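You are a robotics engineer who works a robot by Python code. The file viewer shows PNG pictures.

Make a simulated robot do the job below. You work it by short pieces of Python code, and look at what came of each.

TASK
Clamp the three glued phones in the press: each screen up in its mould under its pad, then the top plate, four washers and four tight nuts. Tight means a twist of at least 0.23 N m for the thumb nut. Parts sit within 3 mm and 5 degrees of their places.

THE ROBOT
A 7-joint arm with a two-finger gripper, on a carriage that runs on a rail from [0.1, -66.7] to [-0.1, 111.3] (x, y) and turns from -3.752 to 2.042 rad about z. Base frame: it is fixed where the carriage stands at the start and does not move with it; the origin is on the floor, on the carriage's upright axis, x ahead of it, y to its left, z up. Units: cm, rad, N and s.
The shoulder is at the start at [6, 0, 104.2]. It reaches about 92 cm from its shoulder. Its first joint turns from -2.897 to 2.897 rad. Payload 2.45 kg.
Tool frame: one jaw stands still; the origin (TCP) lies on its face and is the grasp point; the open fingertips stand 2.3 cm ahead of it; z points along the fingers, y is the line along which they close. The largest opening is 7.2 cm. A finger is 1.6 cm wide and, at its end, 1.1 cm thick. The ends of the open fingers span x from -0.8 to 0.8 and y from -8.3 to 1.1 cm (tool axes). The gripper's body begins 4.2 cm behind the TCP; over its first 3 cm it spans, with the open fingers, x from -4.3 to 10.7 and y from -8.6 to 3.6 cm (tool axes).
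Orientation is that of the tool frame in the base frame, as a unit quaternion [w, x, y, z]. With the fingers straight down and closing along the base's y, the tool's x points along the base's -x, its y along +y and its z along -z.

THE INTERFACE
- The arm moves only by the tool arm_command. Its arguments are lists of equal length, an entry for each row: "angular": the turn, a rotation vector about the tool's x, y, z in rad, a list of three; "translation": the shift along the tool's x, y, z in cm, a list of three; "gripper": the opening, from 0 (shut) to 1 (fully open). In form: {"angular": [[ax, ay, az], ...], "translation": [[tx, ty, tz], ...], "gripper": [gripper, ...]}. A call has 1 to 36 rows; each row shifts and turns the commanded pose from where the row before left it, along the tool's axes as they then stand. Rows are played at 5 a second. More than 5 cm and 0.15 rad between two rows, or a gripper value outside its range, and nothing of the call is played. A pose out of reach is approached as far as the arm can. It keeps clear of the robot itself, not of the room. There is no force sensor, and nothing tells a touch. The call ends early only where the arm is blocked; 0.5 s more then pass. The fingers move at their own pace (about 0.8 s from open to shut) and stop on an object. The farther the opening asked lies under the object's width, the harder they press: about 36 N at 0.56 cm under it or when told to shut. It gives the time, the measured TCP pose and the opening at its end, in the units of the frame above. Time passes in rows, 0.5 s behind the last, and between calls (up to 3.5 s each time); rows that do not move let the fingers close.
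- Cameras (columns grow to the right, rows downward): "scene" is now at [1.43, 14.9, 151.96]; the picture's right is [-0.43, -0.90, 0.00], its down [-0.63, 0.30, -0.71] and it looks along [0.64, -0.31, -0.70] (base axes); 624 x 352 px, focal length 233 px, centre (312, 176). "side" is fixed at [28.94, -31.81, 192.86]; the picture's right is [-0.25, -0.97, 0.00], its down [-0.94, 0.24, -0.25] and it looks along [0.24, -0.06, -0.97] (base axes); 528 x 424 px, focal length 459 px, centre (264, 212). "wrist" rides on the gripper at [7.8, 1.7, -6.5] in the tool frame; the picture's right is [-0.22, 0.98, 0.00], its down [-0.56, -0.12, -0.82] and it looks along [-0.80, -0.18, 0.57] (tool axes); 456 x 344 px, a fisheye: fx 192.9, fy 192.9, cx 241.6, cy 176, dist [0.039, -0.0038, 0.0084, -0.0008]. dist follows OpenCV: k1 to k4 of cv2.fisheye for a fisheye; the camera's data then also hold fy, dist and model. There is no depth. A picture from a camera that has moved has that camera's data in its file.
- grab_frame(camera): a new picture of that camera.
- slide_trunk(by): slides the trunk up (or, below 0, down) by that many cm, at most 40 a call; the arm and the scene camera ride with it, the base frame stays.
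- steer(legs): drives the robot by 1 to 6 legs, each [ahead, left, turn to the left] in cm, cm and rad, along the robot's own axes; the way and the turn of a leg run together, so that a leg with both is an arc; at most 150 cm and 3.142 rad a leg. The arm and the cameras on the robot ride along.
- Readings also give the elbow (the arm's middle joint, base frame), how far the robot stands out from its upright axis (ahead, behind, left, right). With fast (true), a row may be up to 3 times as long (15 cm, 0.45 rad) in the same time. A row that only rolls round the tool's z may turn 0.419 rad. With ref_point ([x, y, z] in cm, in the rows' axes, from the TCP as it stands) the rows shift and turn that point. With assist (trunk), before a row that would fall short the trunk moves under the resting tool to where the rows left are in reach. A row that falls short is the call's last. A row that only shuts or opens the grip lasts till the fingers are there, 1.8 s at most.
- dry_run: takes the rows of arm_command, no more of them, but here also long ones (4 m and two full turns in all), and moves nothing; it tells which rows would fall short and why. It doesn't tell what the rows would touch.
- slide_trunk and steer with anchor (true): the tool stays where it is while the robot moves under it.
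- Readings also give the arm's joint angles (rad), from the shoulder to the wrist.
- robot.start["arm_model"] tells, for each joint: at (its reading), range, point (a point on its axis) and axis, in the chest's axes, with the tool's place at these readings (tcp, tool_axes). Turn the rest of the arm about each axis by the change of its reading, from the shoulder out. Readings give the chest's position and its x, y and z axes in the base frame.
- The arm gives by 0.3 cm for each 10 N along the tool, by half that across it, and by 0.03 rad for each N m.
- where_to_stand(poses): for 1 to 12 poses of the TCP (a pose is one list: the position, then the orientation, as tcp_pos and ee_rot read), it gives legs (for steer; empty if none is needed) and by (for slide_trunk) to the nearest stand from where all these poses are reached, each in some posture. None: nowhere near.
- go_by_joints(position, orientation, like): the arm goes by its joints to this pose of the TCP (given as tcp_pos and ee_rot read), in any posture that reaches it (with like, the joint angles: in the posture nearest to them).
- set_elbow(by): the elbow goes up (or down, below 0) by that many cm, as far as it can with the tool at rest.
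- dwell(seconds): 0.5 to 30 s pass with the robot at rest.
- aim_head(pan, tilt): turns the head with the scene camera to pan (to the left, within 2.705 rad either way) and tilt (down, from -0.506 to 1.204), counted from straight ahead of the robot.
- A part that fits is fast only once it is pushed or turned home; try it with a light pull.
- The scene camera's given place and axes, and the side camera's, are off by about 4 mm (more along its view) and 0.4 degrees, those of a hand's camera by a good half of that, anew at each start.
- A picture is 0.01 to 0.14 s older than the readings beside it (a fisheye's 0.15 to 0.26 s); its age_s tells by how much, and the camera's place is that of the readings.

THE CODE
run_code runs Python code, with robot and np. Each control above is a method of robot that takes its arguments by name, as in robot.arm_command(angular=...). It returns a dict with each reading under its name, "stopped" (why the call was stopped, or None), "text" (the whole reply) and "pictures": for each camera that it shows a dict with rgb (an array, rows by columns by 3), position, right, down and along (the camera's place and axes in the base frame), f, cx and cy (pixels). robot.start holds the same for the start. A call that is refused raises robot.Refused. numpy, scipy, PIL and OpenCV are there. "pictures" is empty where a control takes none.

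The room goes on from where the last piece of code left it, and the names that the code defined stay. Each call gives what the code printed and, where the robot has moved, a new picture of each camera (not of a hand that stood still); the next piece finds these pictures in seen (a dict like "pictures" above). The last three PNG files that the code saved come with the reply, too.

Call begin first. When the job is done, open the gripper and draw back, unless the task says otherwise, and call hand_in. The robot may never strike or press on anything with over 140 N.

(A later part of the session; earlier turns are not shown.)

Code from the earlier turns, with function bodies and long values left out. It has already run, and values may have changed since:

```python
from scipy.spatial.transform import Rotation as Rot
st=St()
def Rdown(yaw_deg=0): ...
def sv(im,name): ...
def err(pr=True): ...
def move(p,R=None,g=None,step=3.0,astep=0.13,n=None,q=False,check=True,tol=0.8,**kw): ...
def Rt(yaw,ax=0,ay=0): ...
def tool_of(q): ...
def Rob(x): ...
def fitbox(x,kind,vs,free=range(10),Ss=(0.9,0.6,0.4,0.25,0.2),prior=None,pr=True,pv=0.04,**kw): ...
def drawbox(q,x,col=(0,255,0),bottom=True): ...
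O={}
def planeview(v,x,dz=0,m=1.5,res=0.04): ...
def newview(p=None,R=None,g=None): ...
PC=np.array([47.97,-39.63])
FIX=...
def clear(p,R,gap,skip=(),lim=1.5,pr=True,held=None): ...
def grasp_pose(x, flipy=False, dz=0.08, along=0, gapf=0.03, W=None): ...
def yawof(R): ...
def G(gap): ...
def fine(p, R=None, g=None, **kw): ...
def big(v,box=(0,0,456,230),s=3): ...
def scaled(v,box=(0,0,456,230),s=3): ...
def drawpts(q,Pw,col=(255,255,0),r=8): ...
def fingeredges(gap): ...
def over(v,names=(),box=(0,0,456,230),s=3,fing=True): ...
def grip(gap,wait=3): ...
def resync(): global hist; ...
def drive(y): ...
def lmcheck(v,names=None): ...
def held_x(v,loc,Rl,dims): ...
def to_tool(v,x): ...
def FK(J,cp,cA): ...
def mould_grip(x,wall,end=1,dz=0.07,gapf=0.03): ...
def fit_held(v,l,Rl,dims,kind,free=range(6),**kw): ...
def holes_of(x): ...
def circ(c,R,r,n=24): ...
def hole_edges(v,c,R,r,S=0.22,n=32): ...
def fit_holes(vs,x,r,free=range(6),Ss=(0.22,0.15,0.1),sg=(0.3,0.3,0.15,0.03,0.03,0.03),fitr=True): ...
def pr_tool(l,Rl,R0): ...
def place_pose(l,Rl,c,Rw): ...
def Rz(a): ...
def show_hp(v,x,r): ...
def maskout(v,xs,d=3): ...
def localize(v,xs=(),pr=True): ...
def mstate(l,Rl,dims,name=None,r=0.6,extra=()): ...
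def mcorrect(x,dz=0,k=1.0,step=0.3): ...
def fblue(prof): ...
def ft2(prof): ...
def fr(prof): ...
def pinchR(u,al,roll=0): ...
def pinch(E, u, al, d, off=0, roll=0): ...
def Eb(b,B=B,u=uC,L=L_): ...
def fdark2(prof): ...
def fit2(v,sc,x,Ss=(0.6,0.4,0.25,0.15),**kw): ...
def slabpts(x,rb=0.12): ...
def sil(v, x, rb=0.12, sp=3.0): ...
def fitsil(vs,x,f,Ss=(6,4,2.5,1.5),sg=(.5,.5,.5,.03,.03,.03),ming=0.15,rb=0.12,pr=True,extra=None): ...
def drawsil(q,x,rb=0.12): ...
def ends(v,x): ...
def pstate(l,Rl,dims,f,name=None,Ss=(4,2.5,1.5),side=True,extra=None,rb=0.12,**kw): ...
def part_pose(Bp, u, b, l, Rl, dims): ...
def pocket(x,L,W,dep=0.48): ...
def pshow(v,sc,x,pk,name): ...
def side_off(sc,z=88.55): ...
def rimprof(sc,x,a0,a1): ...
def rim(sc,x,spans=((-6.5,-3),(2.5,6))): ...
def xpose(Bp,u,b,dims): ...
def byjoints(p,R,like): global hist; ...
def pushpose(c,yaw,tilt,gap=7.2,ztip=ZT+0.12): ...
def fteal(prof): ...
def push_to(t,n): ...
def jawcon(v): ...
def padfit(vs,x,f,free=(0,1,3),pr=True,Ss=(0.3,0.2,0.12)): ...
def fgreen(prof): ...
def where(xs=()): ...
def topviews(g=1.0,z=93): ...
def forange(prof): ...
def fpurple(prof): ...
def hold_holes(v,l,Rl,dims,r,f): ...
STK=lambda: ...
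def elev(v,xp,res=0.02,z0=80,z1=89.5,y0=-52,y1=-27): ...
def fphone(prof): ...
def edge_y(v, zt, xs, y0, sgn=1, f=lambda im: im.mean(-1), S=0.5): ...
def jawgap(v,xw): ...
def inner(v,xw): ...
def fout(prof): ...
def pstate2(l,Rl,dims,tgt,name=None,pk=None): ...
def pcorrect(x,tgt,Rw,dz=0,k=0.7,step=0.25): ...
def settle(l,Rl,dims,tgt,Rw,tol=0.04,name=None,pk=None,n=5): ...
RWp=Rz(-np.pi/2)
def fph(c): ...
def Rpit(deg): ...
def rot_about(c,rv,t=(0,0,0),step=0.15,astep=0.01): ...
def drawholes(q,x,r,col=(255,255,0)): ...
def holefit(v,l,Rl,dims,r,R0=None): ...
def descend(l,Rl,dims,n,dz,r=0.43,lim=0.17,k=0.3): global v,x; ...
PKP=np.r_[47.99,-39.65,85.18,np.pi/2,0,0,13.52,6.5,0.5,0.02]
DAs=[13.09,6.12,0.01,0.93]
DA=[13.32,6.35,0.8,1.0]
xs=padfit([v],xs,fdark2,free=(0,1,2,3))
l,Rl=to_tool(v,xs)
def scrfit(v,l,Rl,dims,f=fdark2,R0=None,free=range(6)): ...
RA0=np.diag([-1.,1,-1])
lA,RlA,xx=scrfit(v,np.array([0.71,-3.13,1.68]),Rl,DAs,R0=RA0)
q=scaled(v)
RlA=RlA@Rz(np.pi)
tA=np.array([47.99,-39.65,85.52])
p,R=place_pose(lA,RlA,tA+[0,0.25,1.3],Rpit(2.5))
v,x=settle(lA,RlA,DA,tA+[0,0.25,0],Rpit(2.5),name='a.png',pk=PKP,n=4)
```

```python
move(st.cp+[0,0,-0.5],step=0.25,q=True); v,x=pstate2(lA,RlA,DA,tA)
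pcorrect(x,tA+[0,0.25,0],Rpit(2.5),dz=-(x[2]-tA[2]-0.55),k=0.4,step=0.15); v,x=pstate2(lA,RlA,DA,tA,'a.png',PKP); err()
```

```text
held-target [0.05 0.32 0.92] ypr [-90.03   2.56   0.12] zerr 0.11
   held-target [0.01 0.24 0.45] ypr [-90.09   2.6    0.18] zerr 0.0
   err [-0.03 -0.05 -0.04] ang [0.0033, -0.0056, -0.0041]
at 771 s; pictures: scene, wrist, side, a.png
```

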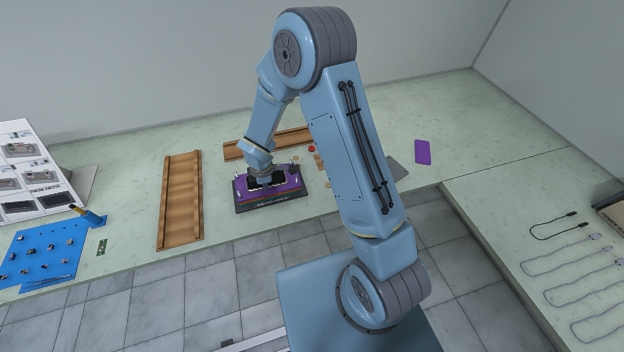

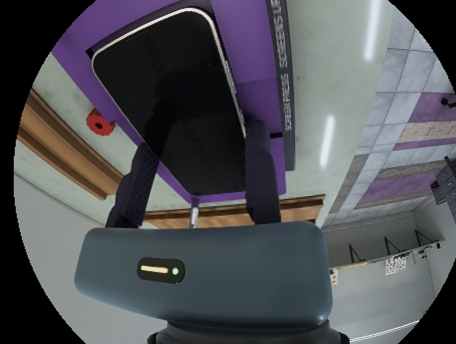

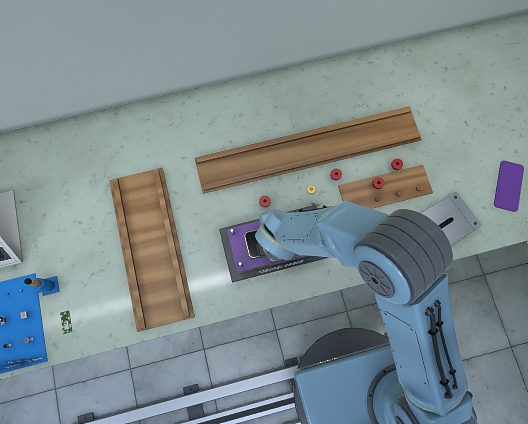

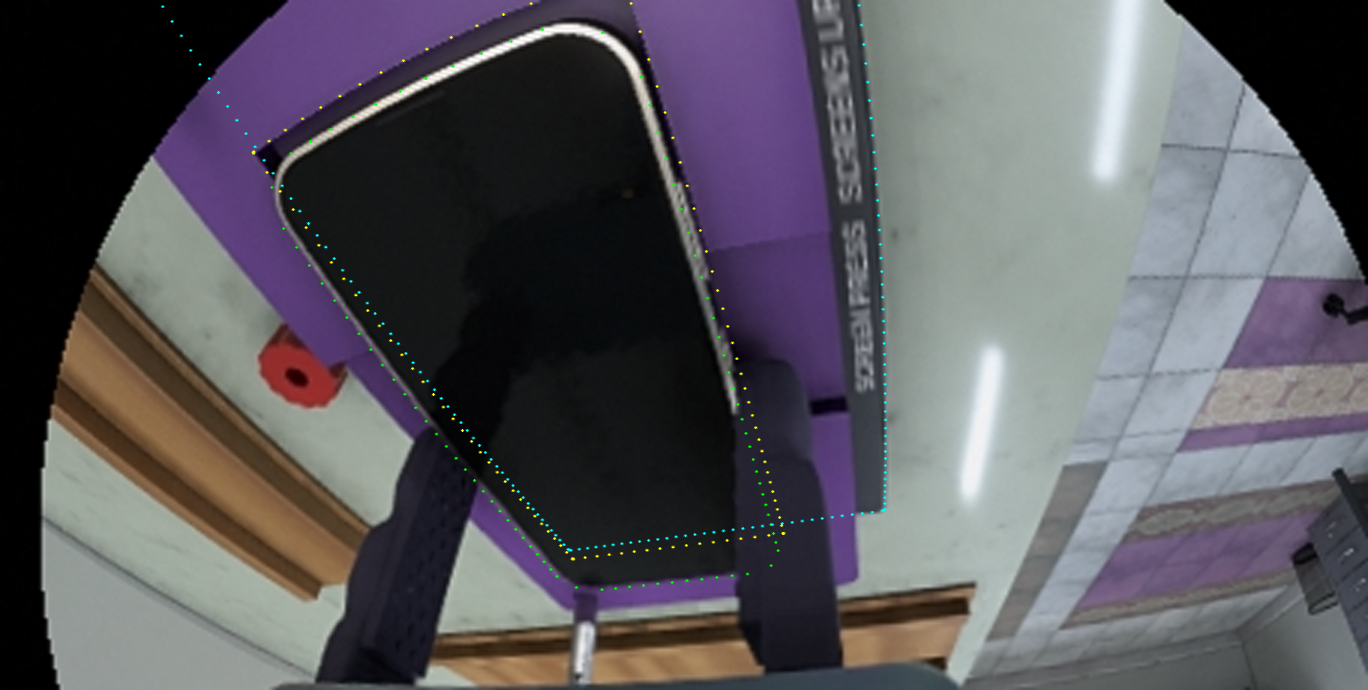

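```python
move(st.cp+[0,-0.32,0.03],step=0.11,q=True); v,x=pstate2(lA,RlA,DA,tA); err()
ce=x[:3]+Rob(x)@[DA[0]/2,0,-0.6]
rv=Rot.from_matrix(RWp@Rob(x).T).as_rotvec()
rot_about(ce,rv*0.5,(0,0,0)); v,x=pstate2(lA,RlA,DA,tA); err()
rot_about(ce,rv*0.45,(0,0,0)); v,x=pstate2(lA,RlA,DA,tA,'a.png',PKP); err()
```

```text
held-target [0.02 0.04 0.45] ypr [-90.08   2.62   0.16] zerr -0.02
   err [-0.03 -0.04 -0.05] ang [0.0033, -0.0056, -0.0041]
   held-target [0.04 0.04 0.4 ] ypr [-90.1    1.52  -0.37] zerr 0.11
   err [0.06 0.1  0.11] ang [0.0049, 0.0029, -0.0059]
   held-target [0.05 0.01 0.27] ypr [-89.76   0.16  -0.53] zerr 0.11
   err [ 0.12 -0.04  0.02] ang [0.0029, 0.0044, 0.002]
at 775 s; pictures: scene, wrist, side, a.png
```

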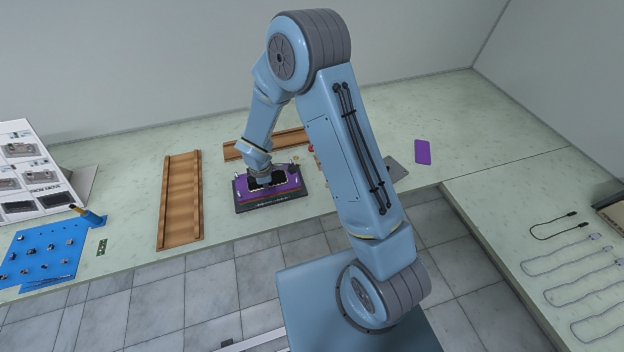

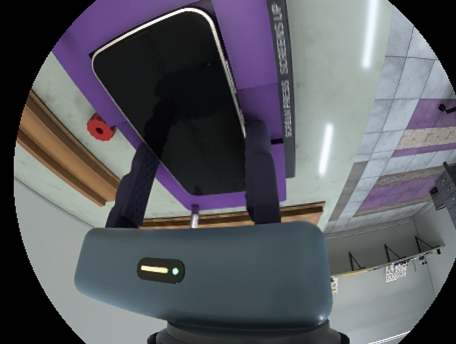

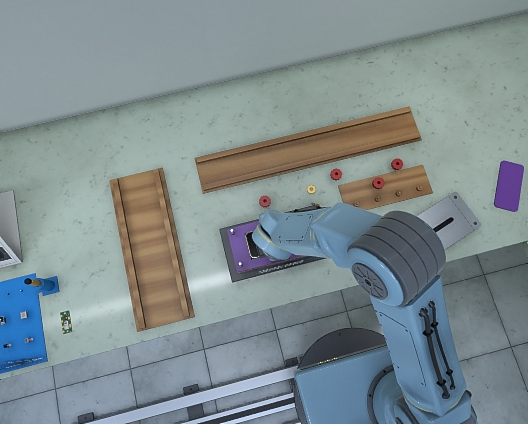

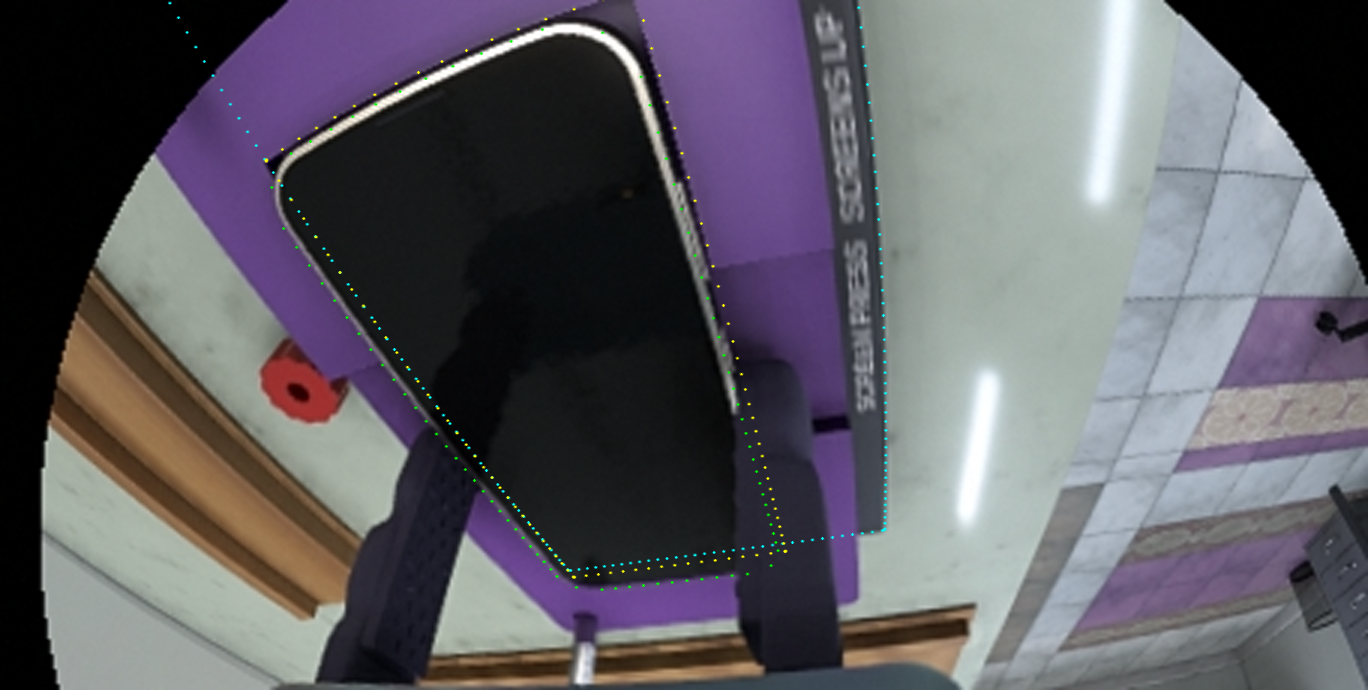

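```python
rot_about(x[:3],[0,0,0],(-0.03,-0.03,-0.12)); v,x=pstate2(lA,RlA,DA,tA); err()
rot_about(x[:3],[0,0,0],(0,0,-0.12)); v,x=pstate2(lA,RlA,DA,tA,'a.png',PKP); err()
_=scrfit(v,lA,RlA,DAs,R0=RlA)
```

```text
held-target [0.04 0.05 0.09] ypr [-89.74   0.18  -0.53] zerr 0.05
   err [-0.01  0.03  0.05] ang [0.0029, 0.0044, 0.002]
   held-target [0.05 0.03 0.02] ypr [-89.75   0.07  -0.39] zerr 0.09
   err [0.15 0.06 0.04] ang [0.0015, 0.003, 0.002]
c [ 48.03 -39.61  85.52] ypr [-89.62   0.17  -0.77] LWT rc [13.09  6.12  0.01  0.93] n 47 views 1 med 0.07 inl 1.0
in tool [ 0.74 -3.11  1.71] [-0.38 -0.1  -0.13]
at 777 s; pictures: scene, wrist, side, a.png
```

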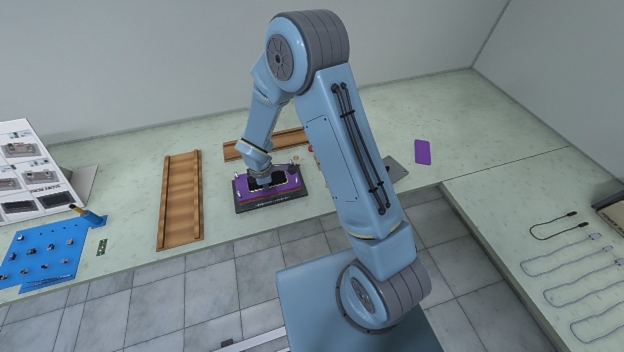

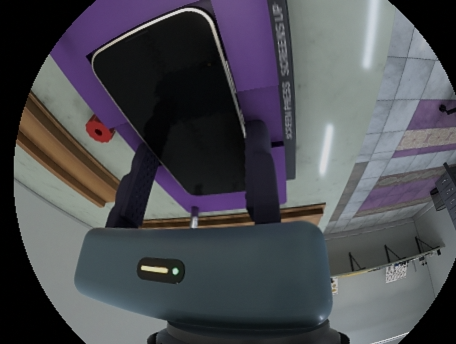

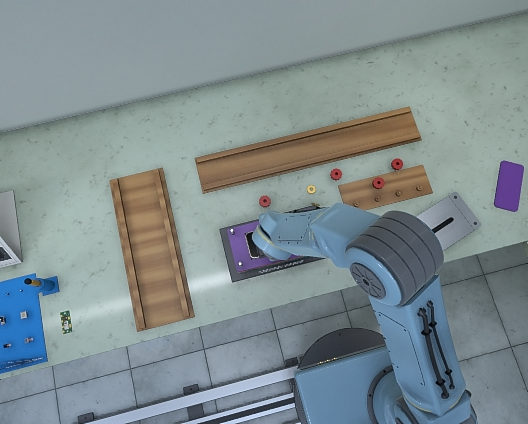

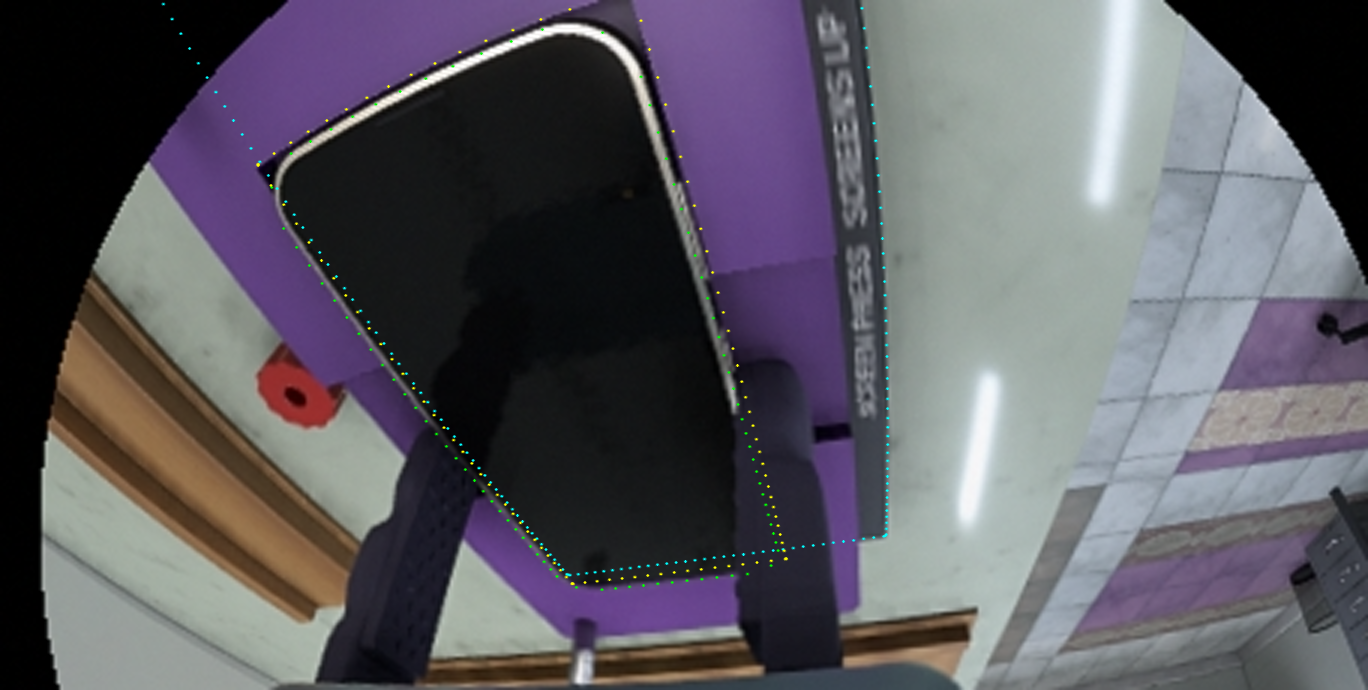

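```python
print(grip(7.2,3))
move(st.cp+[-0.35,0,0.05],q=True); move(st.cp+[0,0,1.2],step=0.4,q=True); move(st.cp+[0,0,6],q=True)
vs=topviews(1.0,94)
xs=fitbox(np.r_[tA,-np.pi/2,0,0,DAs],fdark2,vs,free=range(6),Ss=(0.3,0.2,0.12),top=True,pv=0.02,ming=0.12)
O['phA']=np.r_[xs[:6],DA]
move([40,-40,97],Rdown(0),q=True)
vf=newview([37.5,-47.5,85.3],Rt(0,0,-30))
sv(elev(vf,PC[0]-5.3),'a.png'); sv(planeview(vs[0],O['phA'],0,2.5,0.025),'b.png')
move([40,-46,97],Rdown(0),q=True)
```

```text
7.21
c [ 48.09 -39.58  85.36] ypr [-90.12  -0.3   -1.08] LWT rc [13.09  6.12  0.01  0.93] n 171 views 3 med 0.1 inl 0.96
Traceback (most recent call last):
  File "code135", line 8, in <module>
    vf=newview([37.5,-47.5,85.3],Rt(0,0,-30))
  File "code22", line 4, in newview
    if p is not None: move(p,R,g,q=True)
                      ~~~~^^^^^^^^^^^^^^
  File "code9", line 14, in move
    if not t.startswith('every row is in reach'): raise RuntimeError('dry: '+t)
                                                  ^^^^^^^^^^^^^^^^^^^^^^^^^^^^^
RuntimeError: dry: would fall short: row 4, 5 (row 4: joint 4 at its end (1 is at the shoulder); short by 2.0 cm and 0.07 rad; the last pose is in reach with the trunk moved by -20.0 cm; with assist the robot looks for a place from which the rows are in reach)
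at 796 s; pictures: scene, wrist, side
```

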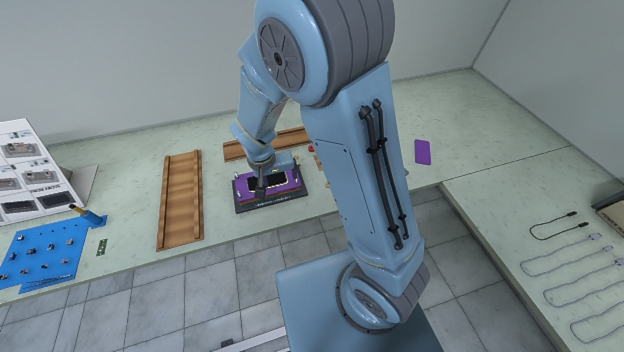

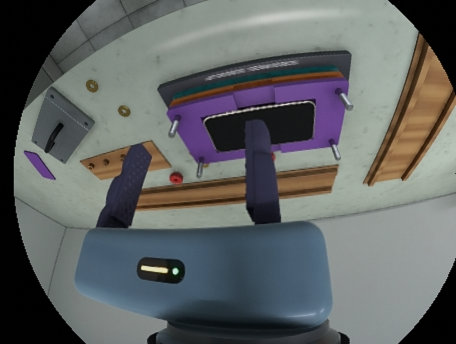

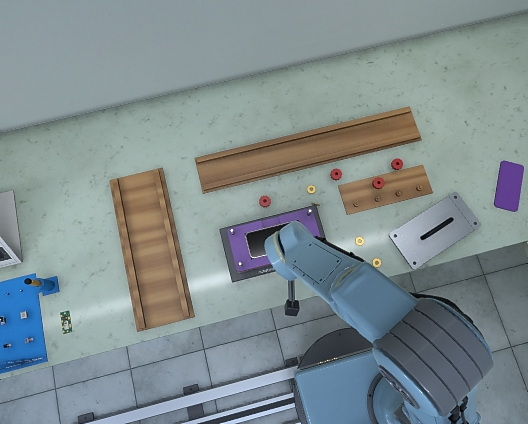

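```python
clear(np.array([37.5,-29,85.5]),Rt(0,0,-30),7.2,lim=2.5)
move([39,-29,96],Rdown(0),q=True)
vf=newview([37.5,-29,85.5],Rt(0,0,-30))
sv(elev(vf,PC[0]-5.3),'a.png'); sv(planeview(vs[0],O['phA'],0,2.5,0.025),'b.png')
move([39,-29,96],Rdown(0),q=True)
```

```text
clear: []
at 801 s; pictures: scene, wrist, side, a.png, b.png
```

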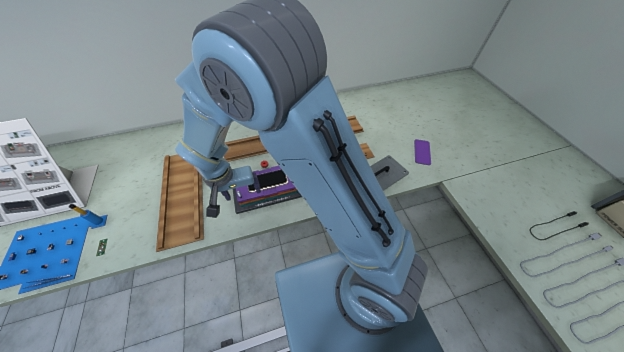

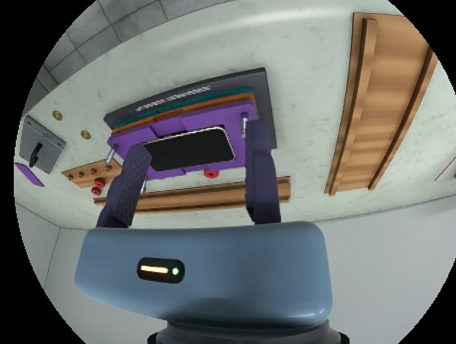

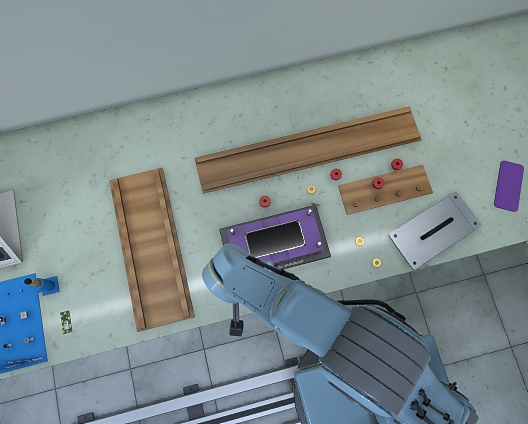

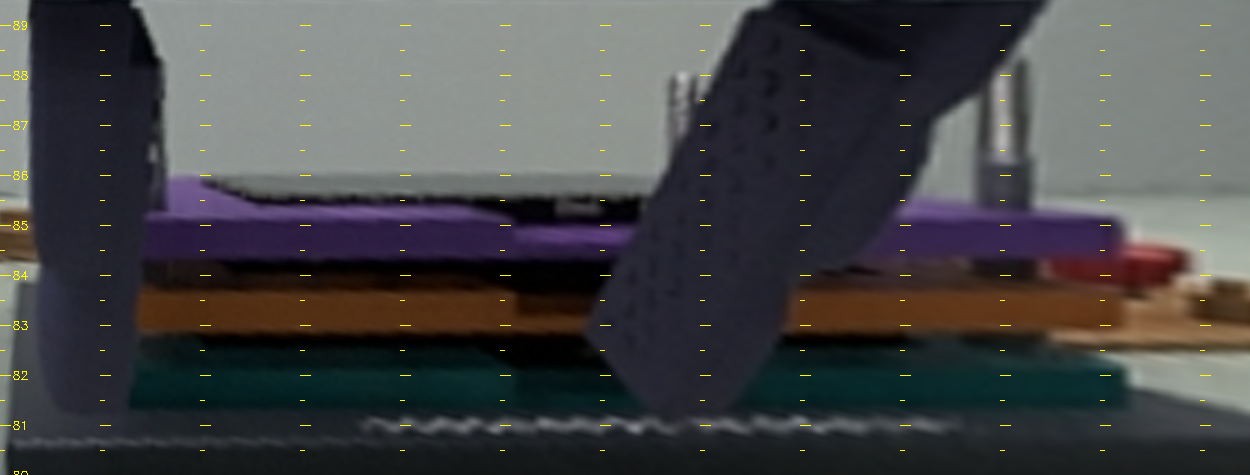

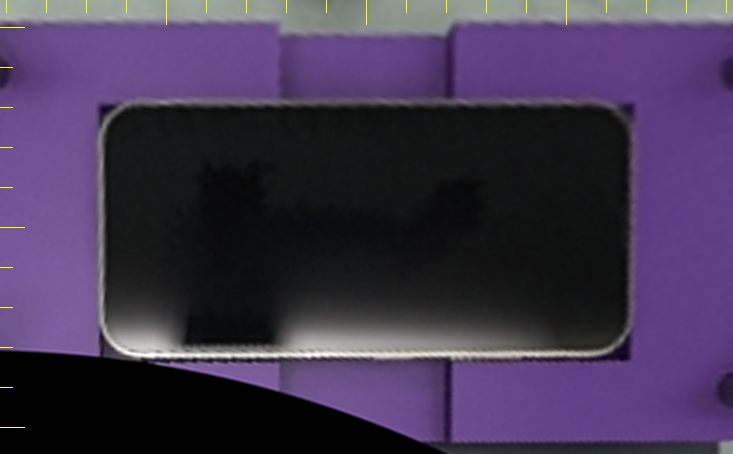

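```python
x=O['padP'].copy(); print(x)
p,R=grasp_pose(x,False,dz=0.06,gapf=0.3); print(p,yawof(R)); clear(p,R,7.2,skip=['padP'])
move([46,-60,98],Rdown(0),q=True)
vs=[newview(p+[0,0,11],Rdown(-30),1.0),newview(p+[0,-3,9],Rdown(-80)),newview(p+[-2,-3,9],Rdown(30)),newview(p+[0,0,4],R)]
xs=fitsil(vs,x,fpurple,Ss=(8,5,3,2),sg=(.6,.6,.1,.04,.003,.003),rb=0.02)
for v in vs: fitsil([v],xs,fpurple,Ss=(3,2),sg=(.6,.6,.2,.04,.003,.003),rb=0.02)
q=scaled(vs[-1]); q['rgb']=drawsil(q,xs); sv(q['rgb'],'a.png')
```

```text
[  47.57 -101.65   80.38   -0.52    0.      0.     13.06    6.01    0.4     1.  ]
[ 49.22 -98.79  82.34] -29.998518897076817
clear: [(0.04, 'fix', 'table'), (0.04, 'mov', 'table')]
sil c [  47.61 -101.69   80.17] ypr [-30.2    0.49  -0.01] n [102, 120, 118, 118] med 0.25
sil c [  47.6  -101.73   80.08] ypr [-30.19   0.29   0.06] n [104] med 0.08
sil c [  47.51 -101.66   80.16] ypr [-30.05   0.42   0.18] n [117] med 0.06
sil c [  47.6  -101.67   80.16] ypr [-30.1    0.32  -0.92] n [120] med 0.09
sil c [  47.65 -101.66   80.2 ] ypr [-30.05   0.34  -0.01] n [117] med 0.08
at 816 s; pictures: scene, wrist, side, a.png
```

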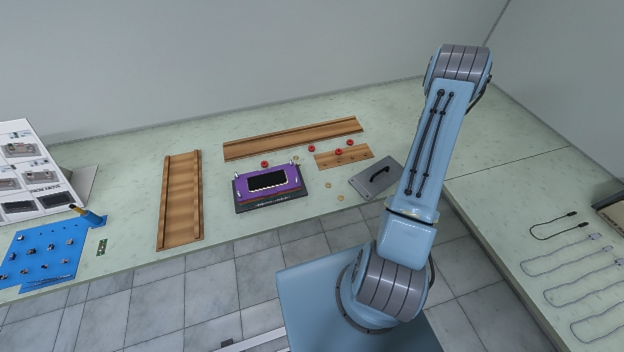

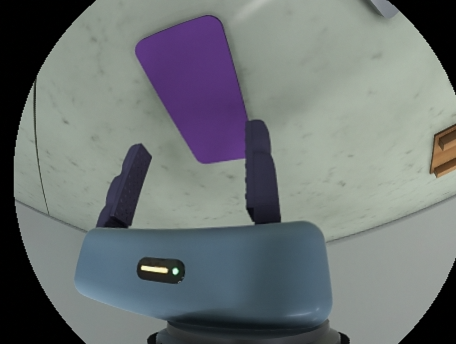

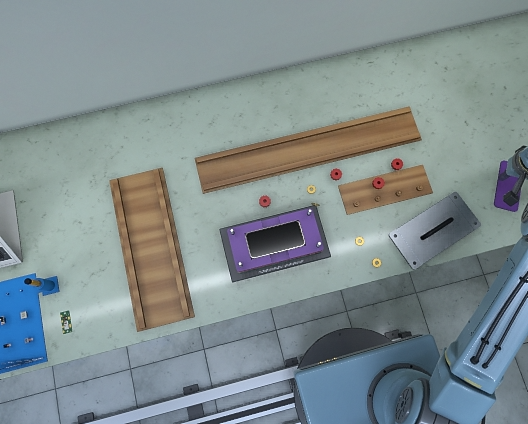

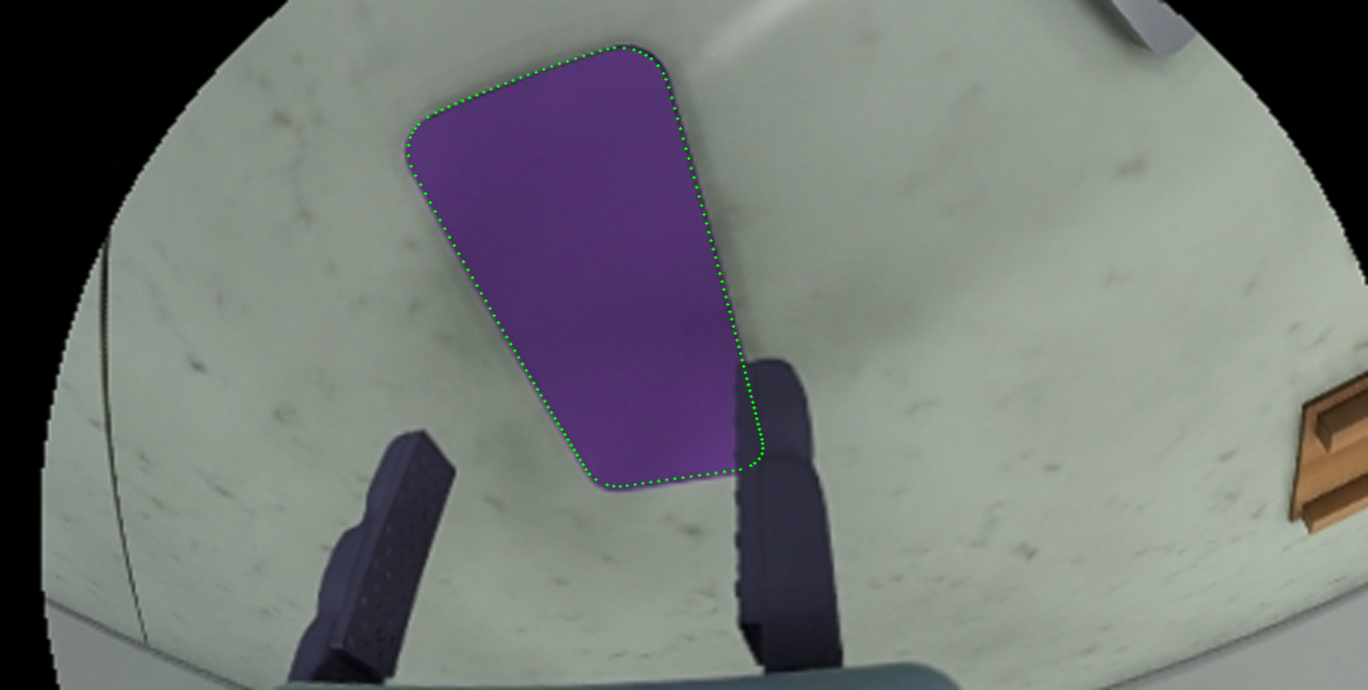

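```python
x=np.r_[47.6,-101.68,80.3,np.radians(-30.1),0,0,13.06,6.0,0.4,1.0]
p,R=grasp_pose(x,False,dz=0.06,gapf=0.3); print(p)
v=newview(p+[0,0,0.6],R)
for dz in [0.3,0.15,0.1,0.1]:
    move(st.cp+[0,0,-dz],q=True); v=newview()
    xs=fitsil([v],x,fpurple,Ss=(4,2.5,1.5),sg=(.3,.3,.2,.02,.003,.003),rb=0.02); l,Rl=to_tool(v,xs)
    print(l,'z',tool_of(v)[0][2].round(2),'cmd',st.cp[2].round(2)); err()
    if l[2]<2.0: break
q=scaled(v); q['rgb']=drawsil(q,xs); sv(q['rgb'],'a.png')
```

```text
[ 49.25 -98.83  82.26]
sil c [  47.62 -101.67   80.29] ypr [-30.06   0.24  -0.15] n [129] med 0.11
[-0.05 -3.24  2.15] z 82.45 cmd 82.56
   err [ 0.02  0.03 -0.05] ang [0.0019, -0.0005, 0.0014]
sil c [  47.62 -101.67   80.29] ypr [-30.07   0.26  -0.1 ] n [130] med 0.11
[-0.05 -3.22  2.11] z 82.4 cmd 82.41
   err [0.01 0.01 0.05] ang [0.0, 0.0, 0.0014]
sil c [  47.62 -101.67   80.28] ypr [-30.05   0.21  -0.19] n [126] med 0.1
[-0.05 -3.22  2.11] z 82.4 cmd 82.31
   err [0.01 0.01 0.15] ang [0.0, 0.0, 0.0014]
sil c [  47.62 -101.67   80.29] ypr [-30.04   0.23  -0.15] n [128] med 0.1
[-0.05 -3.22  2.11] z 82.4 cmd 82.21
   err [0.01 0.01 0.25] ang [0.0, 0.0, 0.0014]
at 821 s; pictures: scene, wrist, side, a.png
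```

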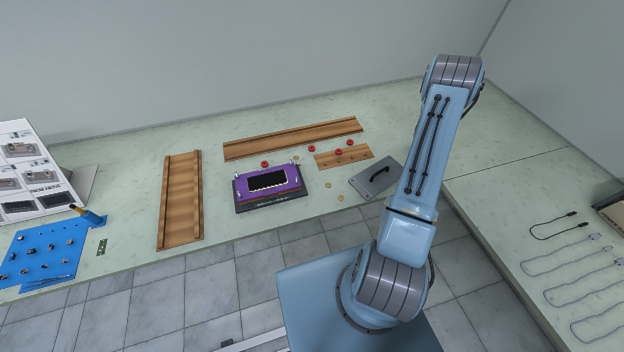

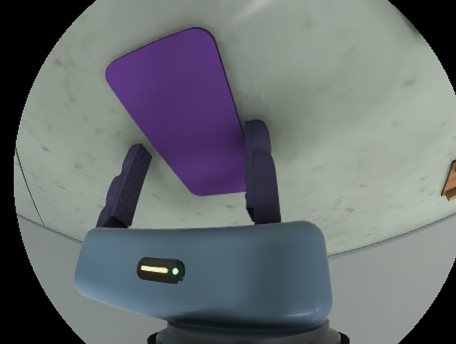

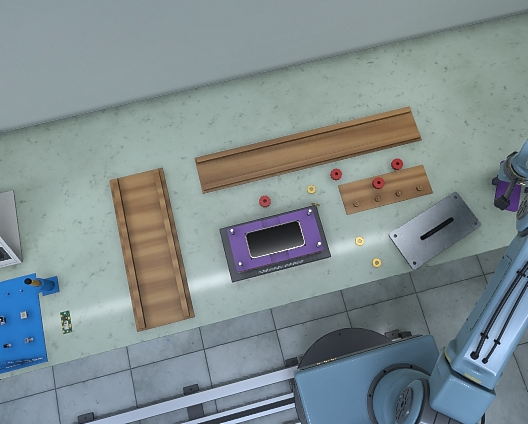

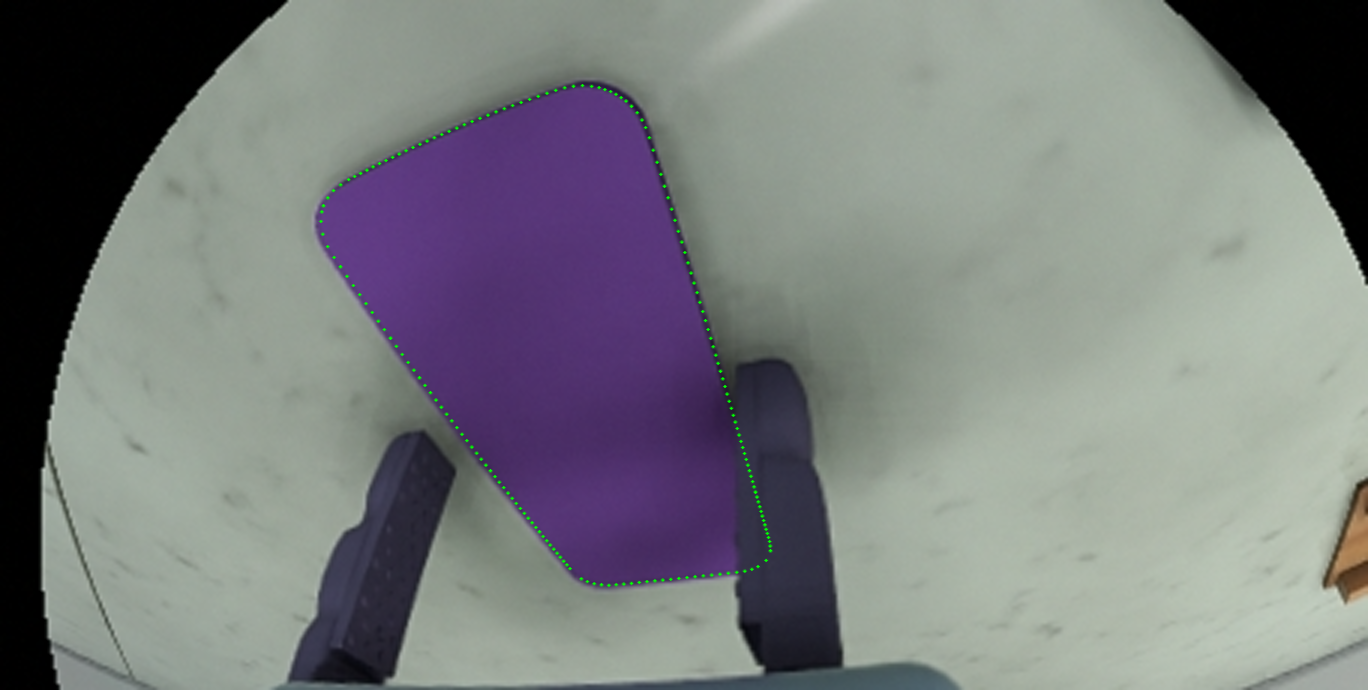

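```python
move(np.r_[st.cp[:2],82.5],q=True); move(st.cp-st.cR[:,1]*0.15,q=True); err()
print(grip(6.2,2),grip(5.55,4))
move(st.cp+[0,0,1.5],step=0.4,q=True); move(st.cp+[0,0,10],q=True)
DPp=[13.0,6.0,0.4,1.0]
def fpur2(c): return np.clip((175-c[...,1])/110,0,1)
v=newview(); print(v['gap'])
for f in (fpurple,fpur2):
    xh=fitsil([v],held_x(v,np.array([-0.05,-2.93,1.97]),Rl,DPp),f,Ss=(4,2.5,1.5),sg=(.3,.3,.1,.02,.02,.01),rb=0.02)
    lP,RlP=to_tool(v,xh); pr_tool(lP,RlP,RA0)
q=scaled(v); q['rgb']=drawsil(q,xh); sv(q['rgb'],'a.png')
```

```text
err [-0.18  0.   -0.21] ang [0.0019, -0.0005, 0.0014]
6.18 5.88
5.88
sil c [  47.5  -101.42   91.78] ypr [-29.95   0.17   0.32] n [120] med 0.12
in tool [-0.02 -2.95  2.11] [-0.16  0.23 -0.07]
sil c [  47.49 -101.37   91.85] ypr [-30.06   0.07  -0.37] n [117] med 0.1
in tool [ 0.01 -2.91  2.05] [0.53 0.13 0.03]
at 827 s; pictures: scene, wrist, side, a.png
```

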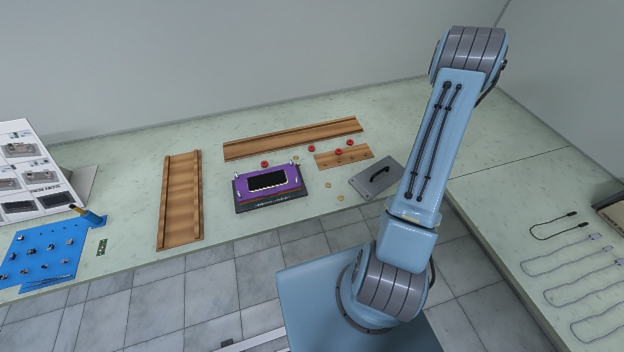

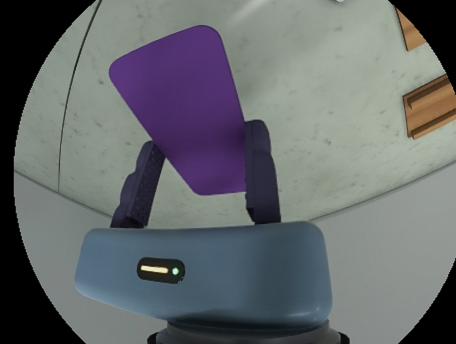

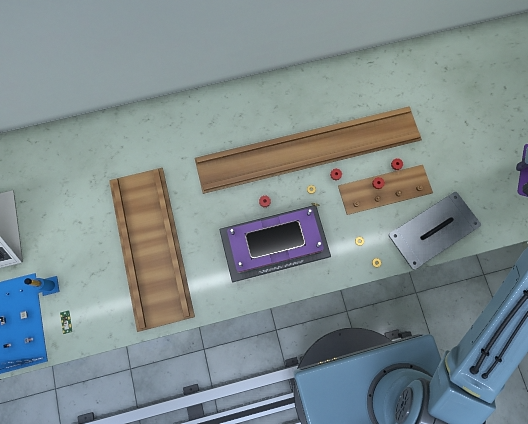

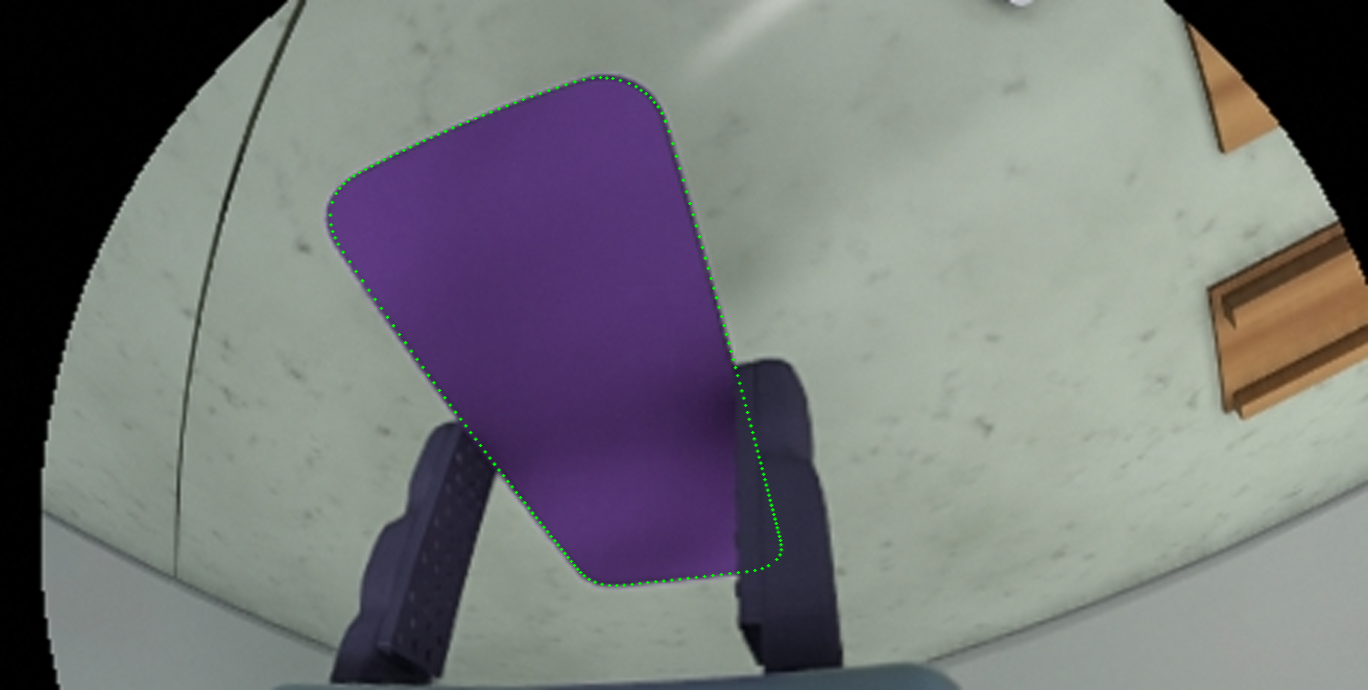

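```python
lP=np.array([0.0,-2.92,2.0]); RlP=np.diag([1.,-1,-1])
tP=np.array([47.95,-39.63,85.9])
move([50,-65,97],Rdown(40),q=True)
p,R=place_pose(lP,RlP,tP,RWp); print(p,yawof(R))
move(p+[0,0,8],R,q=True); move(p+[0,0,0.7],R,step=1.5,q=True)
v,x=settle(lP,RlP,DPp,tP,RWp,tol=0.06,n=4)
move(st.cp+[0,0,-(x[2]-tP[2]-0.3)],step=0.25,q=True); v,x=pstate2(lP,RlP,DPp,tP)
pcorrect(x,tP,RWp,dz=-0.15,k=0.5); v,x=pstate2(lP,RlP,DPp,tP)
move(st.cp+[0,0,-0.12],q=True); v,x=pstate2(lP,RlP,DPp,tP,'a.png',O['phA'])
```

```text
[ 45.03 -39.63  87.9 ] 90.00000000000001
   held-target [ 0.14 -0.03  0.79] ypr [-90.09   0.14  -0.17] zerr 0.1
   held-target [ 0.05 -0.02  0.77] ypr [-90.09   0.14  -0.17] zerr 0.08
   held-target [0.06 0.   0.29] ypr [-90.08   0.11  -0.12] zerr 0.07
   held-target [-0.05  0.04  0.13] ypr [-90.08   0.14  -0.14] zerr 0.07
   held-target [-0.06  0.09 -0.03] ypr [-90.06   0.15  -0.07] zerr 0.02
at 838 s; pictures: scene, wrist, side, a.png
```

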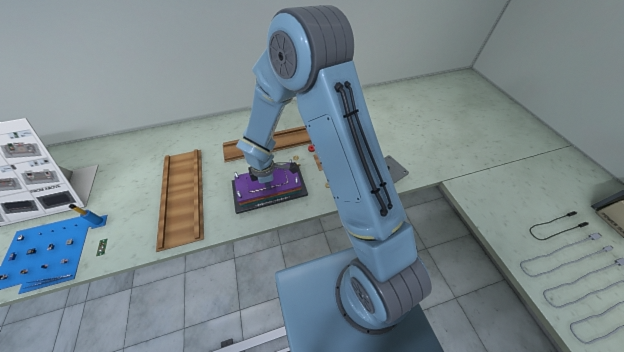

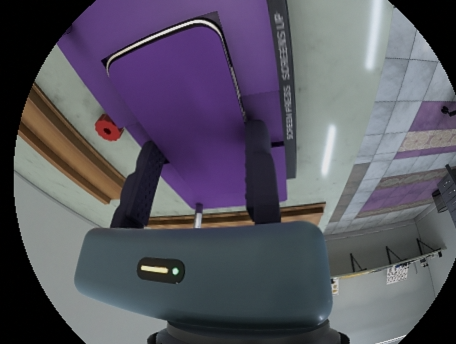

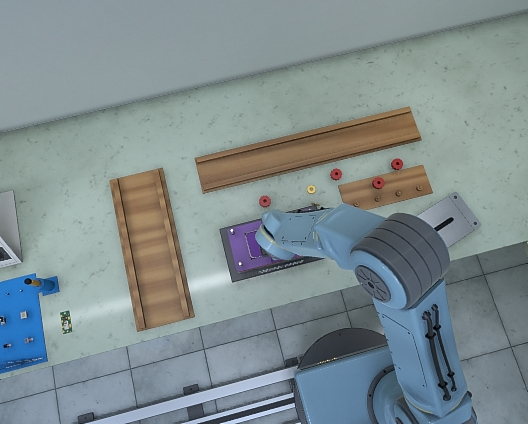

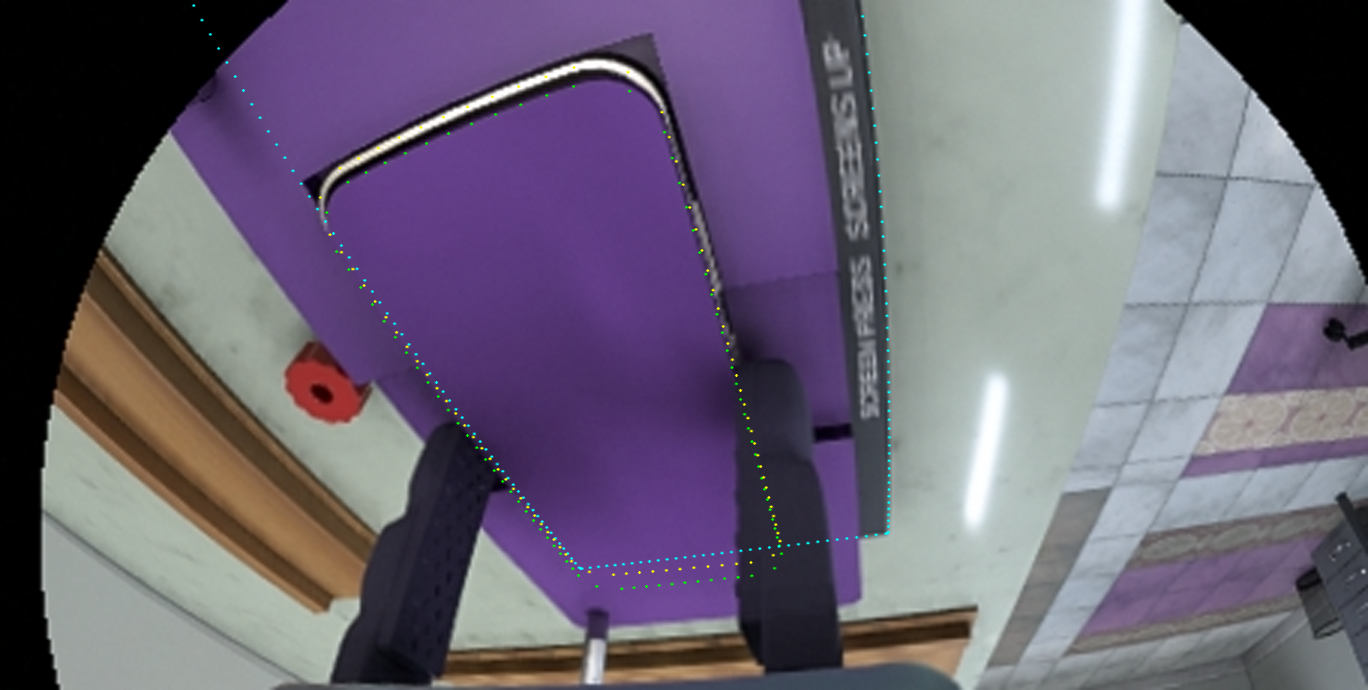

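```python
move(st.cp+[0.09,-0.04,0.08],q=True); v,x=pstate2(lP,RlP,DPp,tP)
move(st.cp+[0,0,-0.16],q=True); v,x=pstate2(lP,RlP,DPp,tP)
print(grip(6.7,4))
move(st.cp+[-0.3,0,0.1],q=True); move(st.cp+[0,0,1.0],step=0.4,q=True); move(st.cp+[0,0,6],q=True)
vs=topviews(1.0,94)
xP=np.r_[PC,85.85,-np.pi/2,0,0,DPp]
ims=[planeview(v,xP,0,1.5,0.025) for v in vs]; print(ims[0].shape)
sv(np.vstack(ims),'a.png')
```

```text
held-target [ 0.09 -0.04  0.02] ypr [-90.11   0.16  -0.08] zerr -0.0
   held-target [ 0.07 -0.   -0.06] ypr [-90.11   0.09   0.11] zerr 0.06
6.69
(360, 640, 3)
at 857 s; pictures: scene, wrist, side, a.png
```

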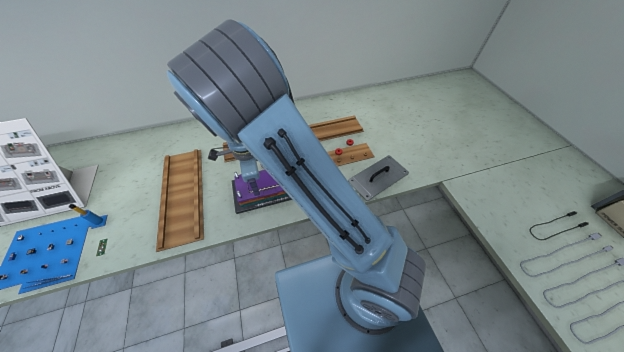

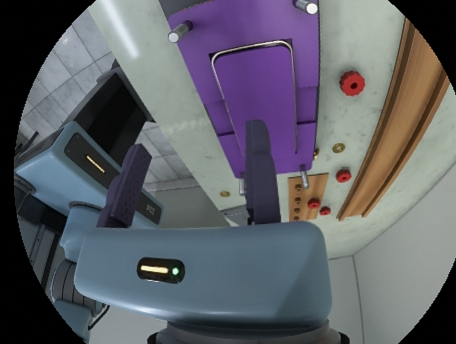

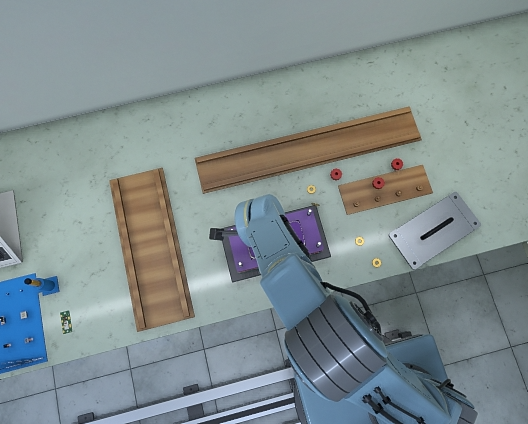

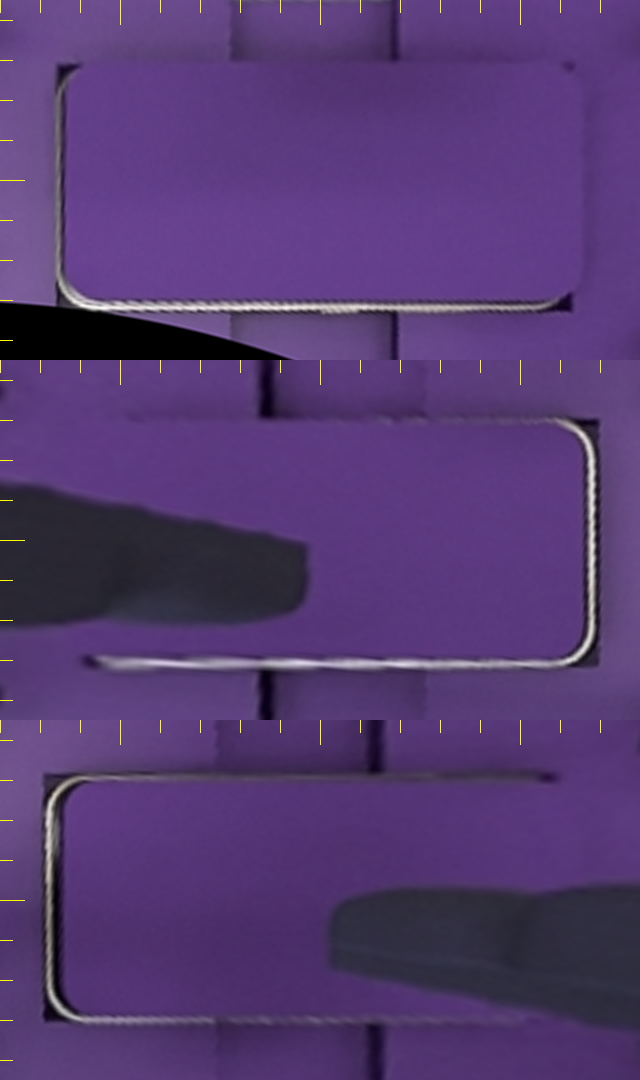

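```python
O['padP']=xP.copy(); O['padP'][1]=-39.73
x=O['top'].copy(); print(x, FIX.keys(), O.keys())
move([46,-60,98],Rdown(0),q=True)
vs=[newview([46,-76,95],Rdown(17.7),1.0),newview([42,-80,94],Rdown(107.7)),newview([42,-77,94],Rdown(-72.3))]
xt,r_=fit_holes(vs,x,0.44,Ss=(0.3,0.22,0.15,0.1)); print(xt[:3],np.degrees(xt[3:6]))
ims=[]
for v in vs:
    q=scaled(v,(0,0,456,230),2); q['rgb']=drawbox(q,xt); q['rgb']=drawholes(q,xt,0.44); ims.append(q['rgb'])
sv(np.vstack(ims),'a.png')
```

```text
[ 41.31 -79.25  80.67  -1.26   0.    -0.    21.2   10.6    0.7    0.6 ] dict_keys(['rackbase', 'railF', 'railB', 'mrack', 'mr1', 'mr2', 'board', 'peg0', 'peg1', 'peg2', 'peg3', 'cutfloor']) dict_keys(['padO', 'padP', 'phA', 'mT', 'mP', 'top', 'mO', 'base', 'n1', 'n2', 'n3', 'n4', 'w4', 'phC', 'padT', 'phB'])
holes n [[32, 32, 32, 0], [0, 0, 32, 32], [32, 32, 0, 30]] r 0.411 med px 0.15533572411421287 sd [0.0045, 0.006, 0.0075, 0.0004, 0.001, 0.0019, 0.003]
[ 41.32 -79.29  80.65] [-72.32   0.     0.19]
at 871 s; pictures: scene, wrist, side, a.png
```

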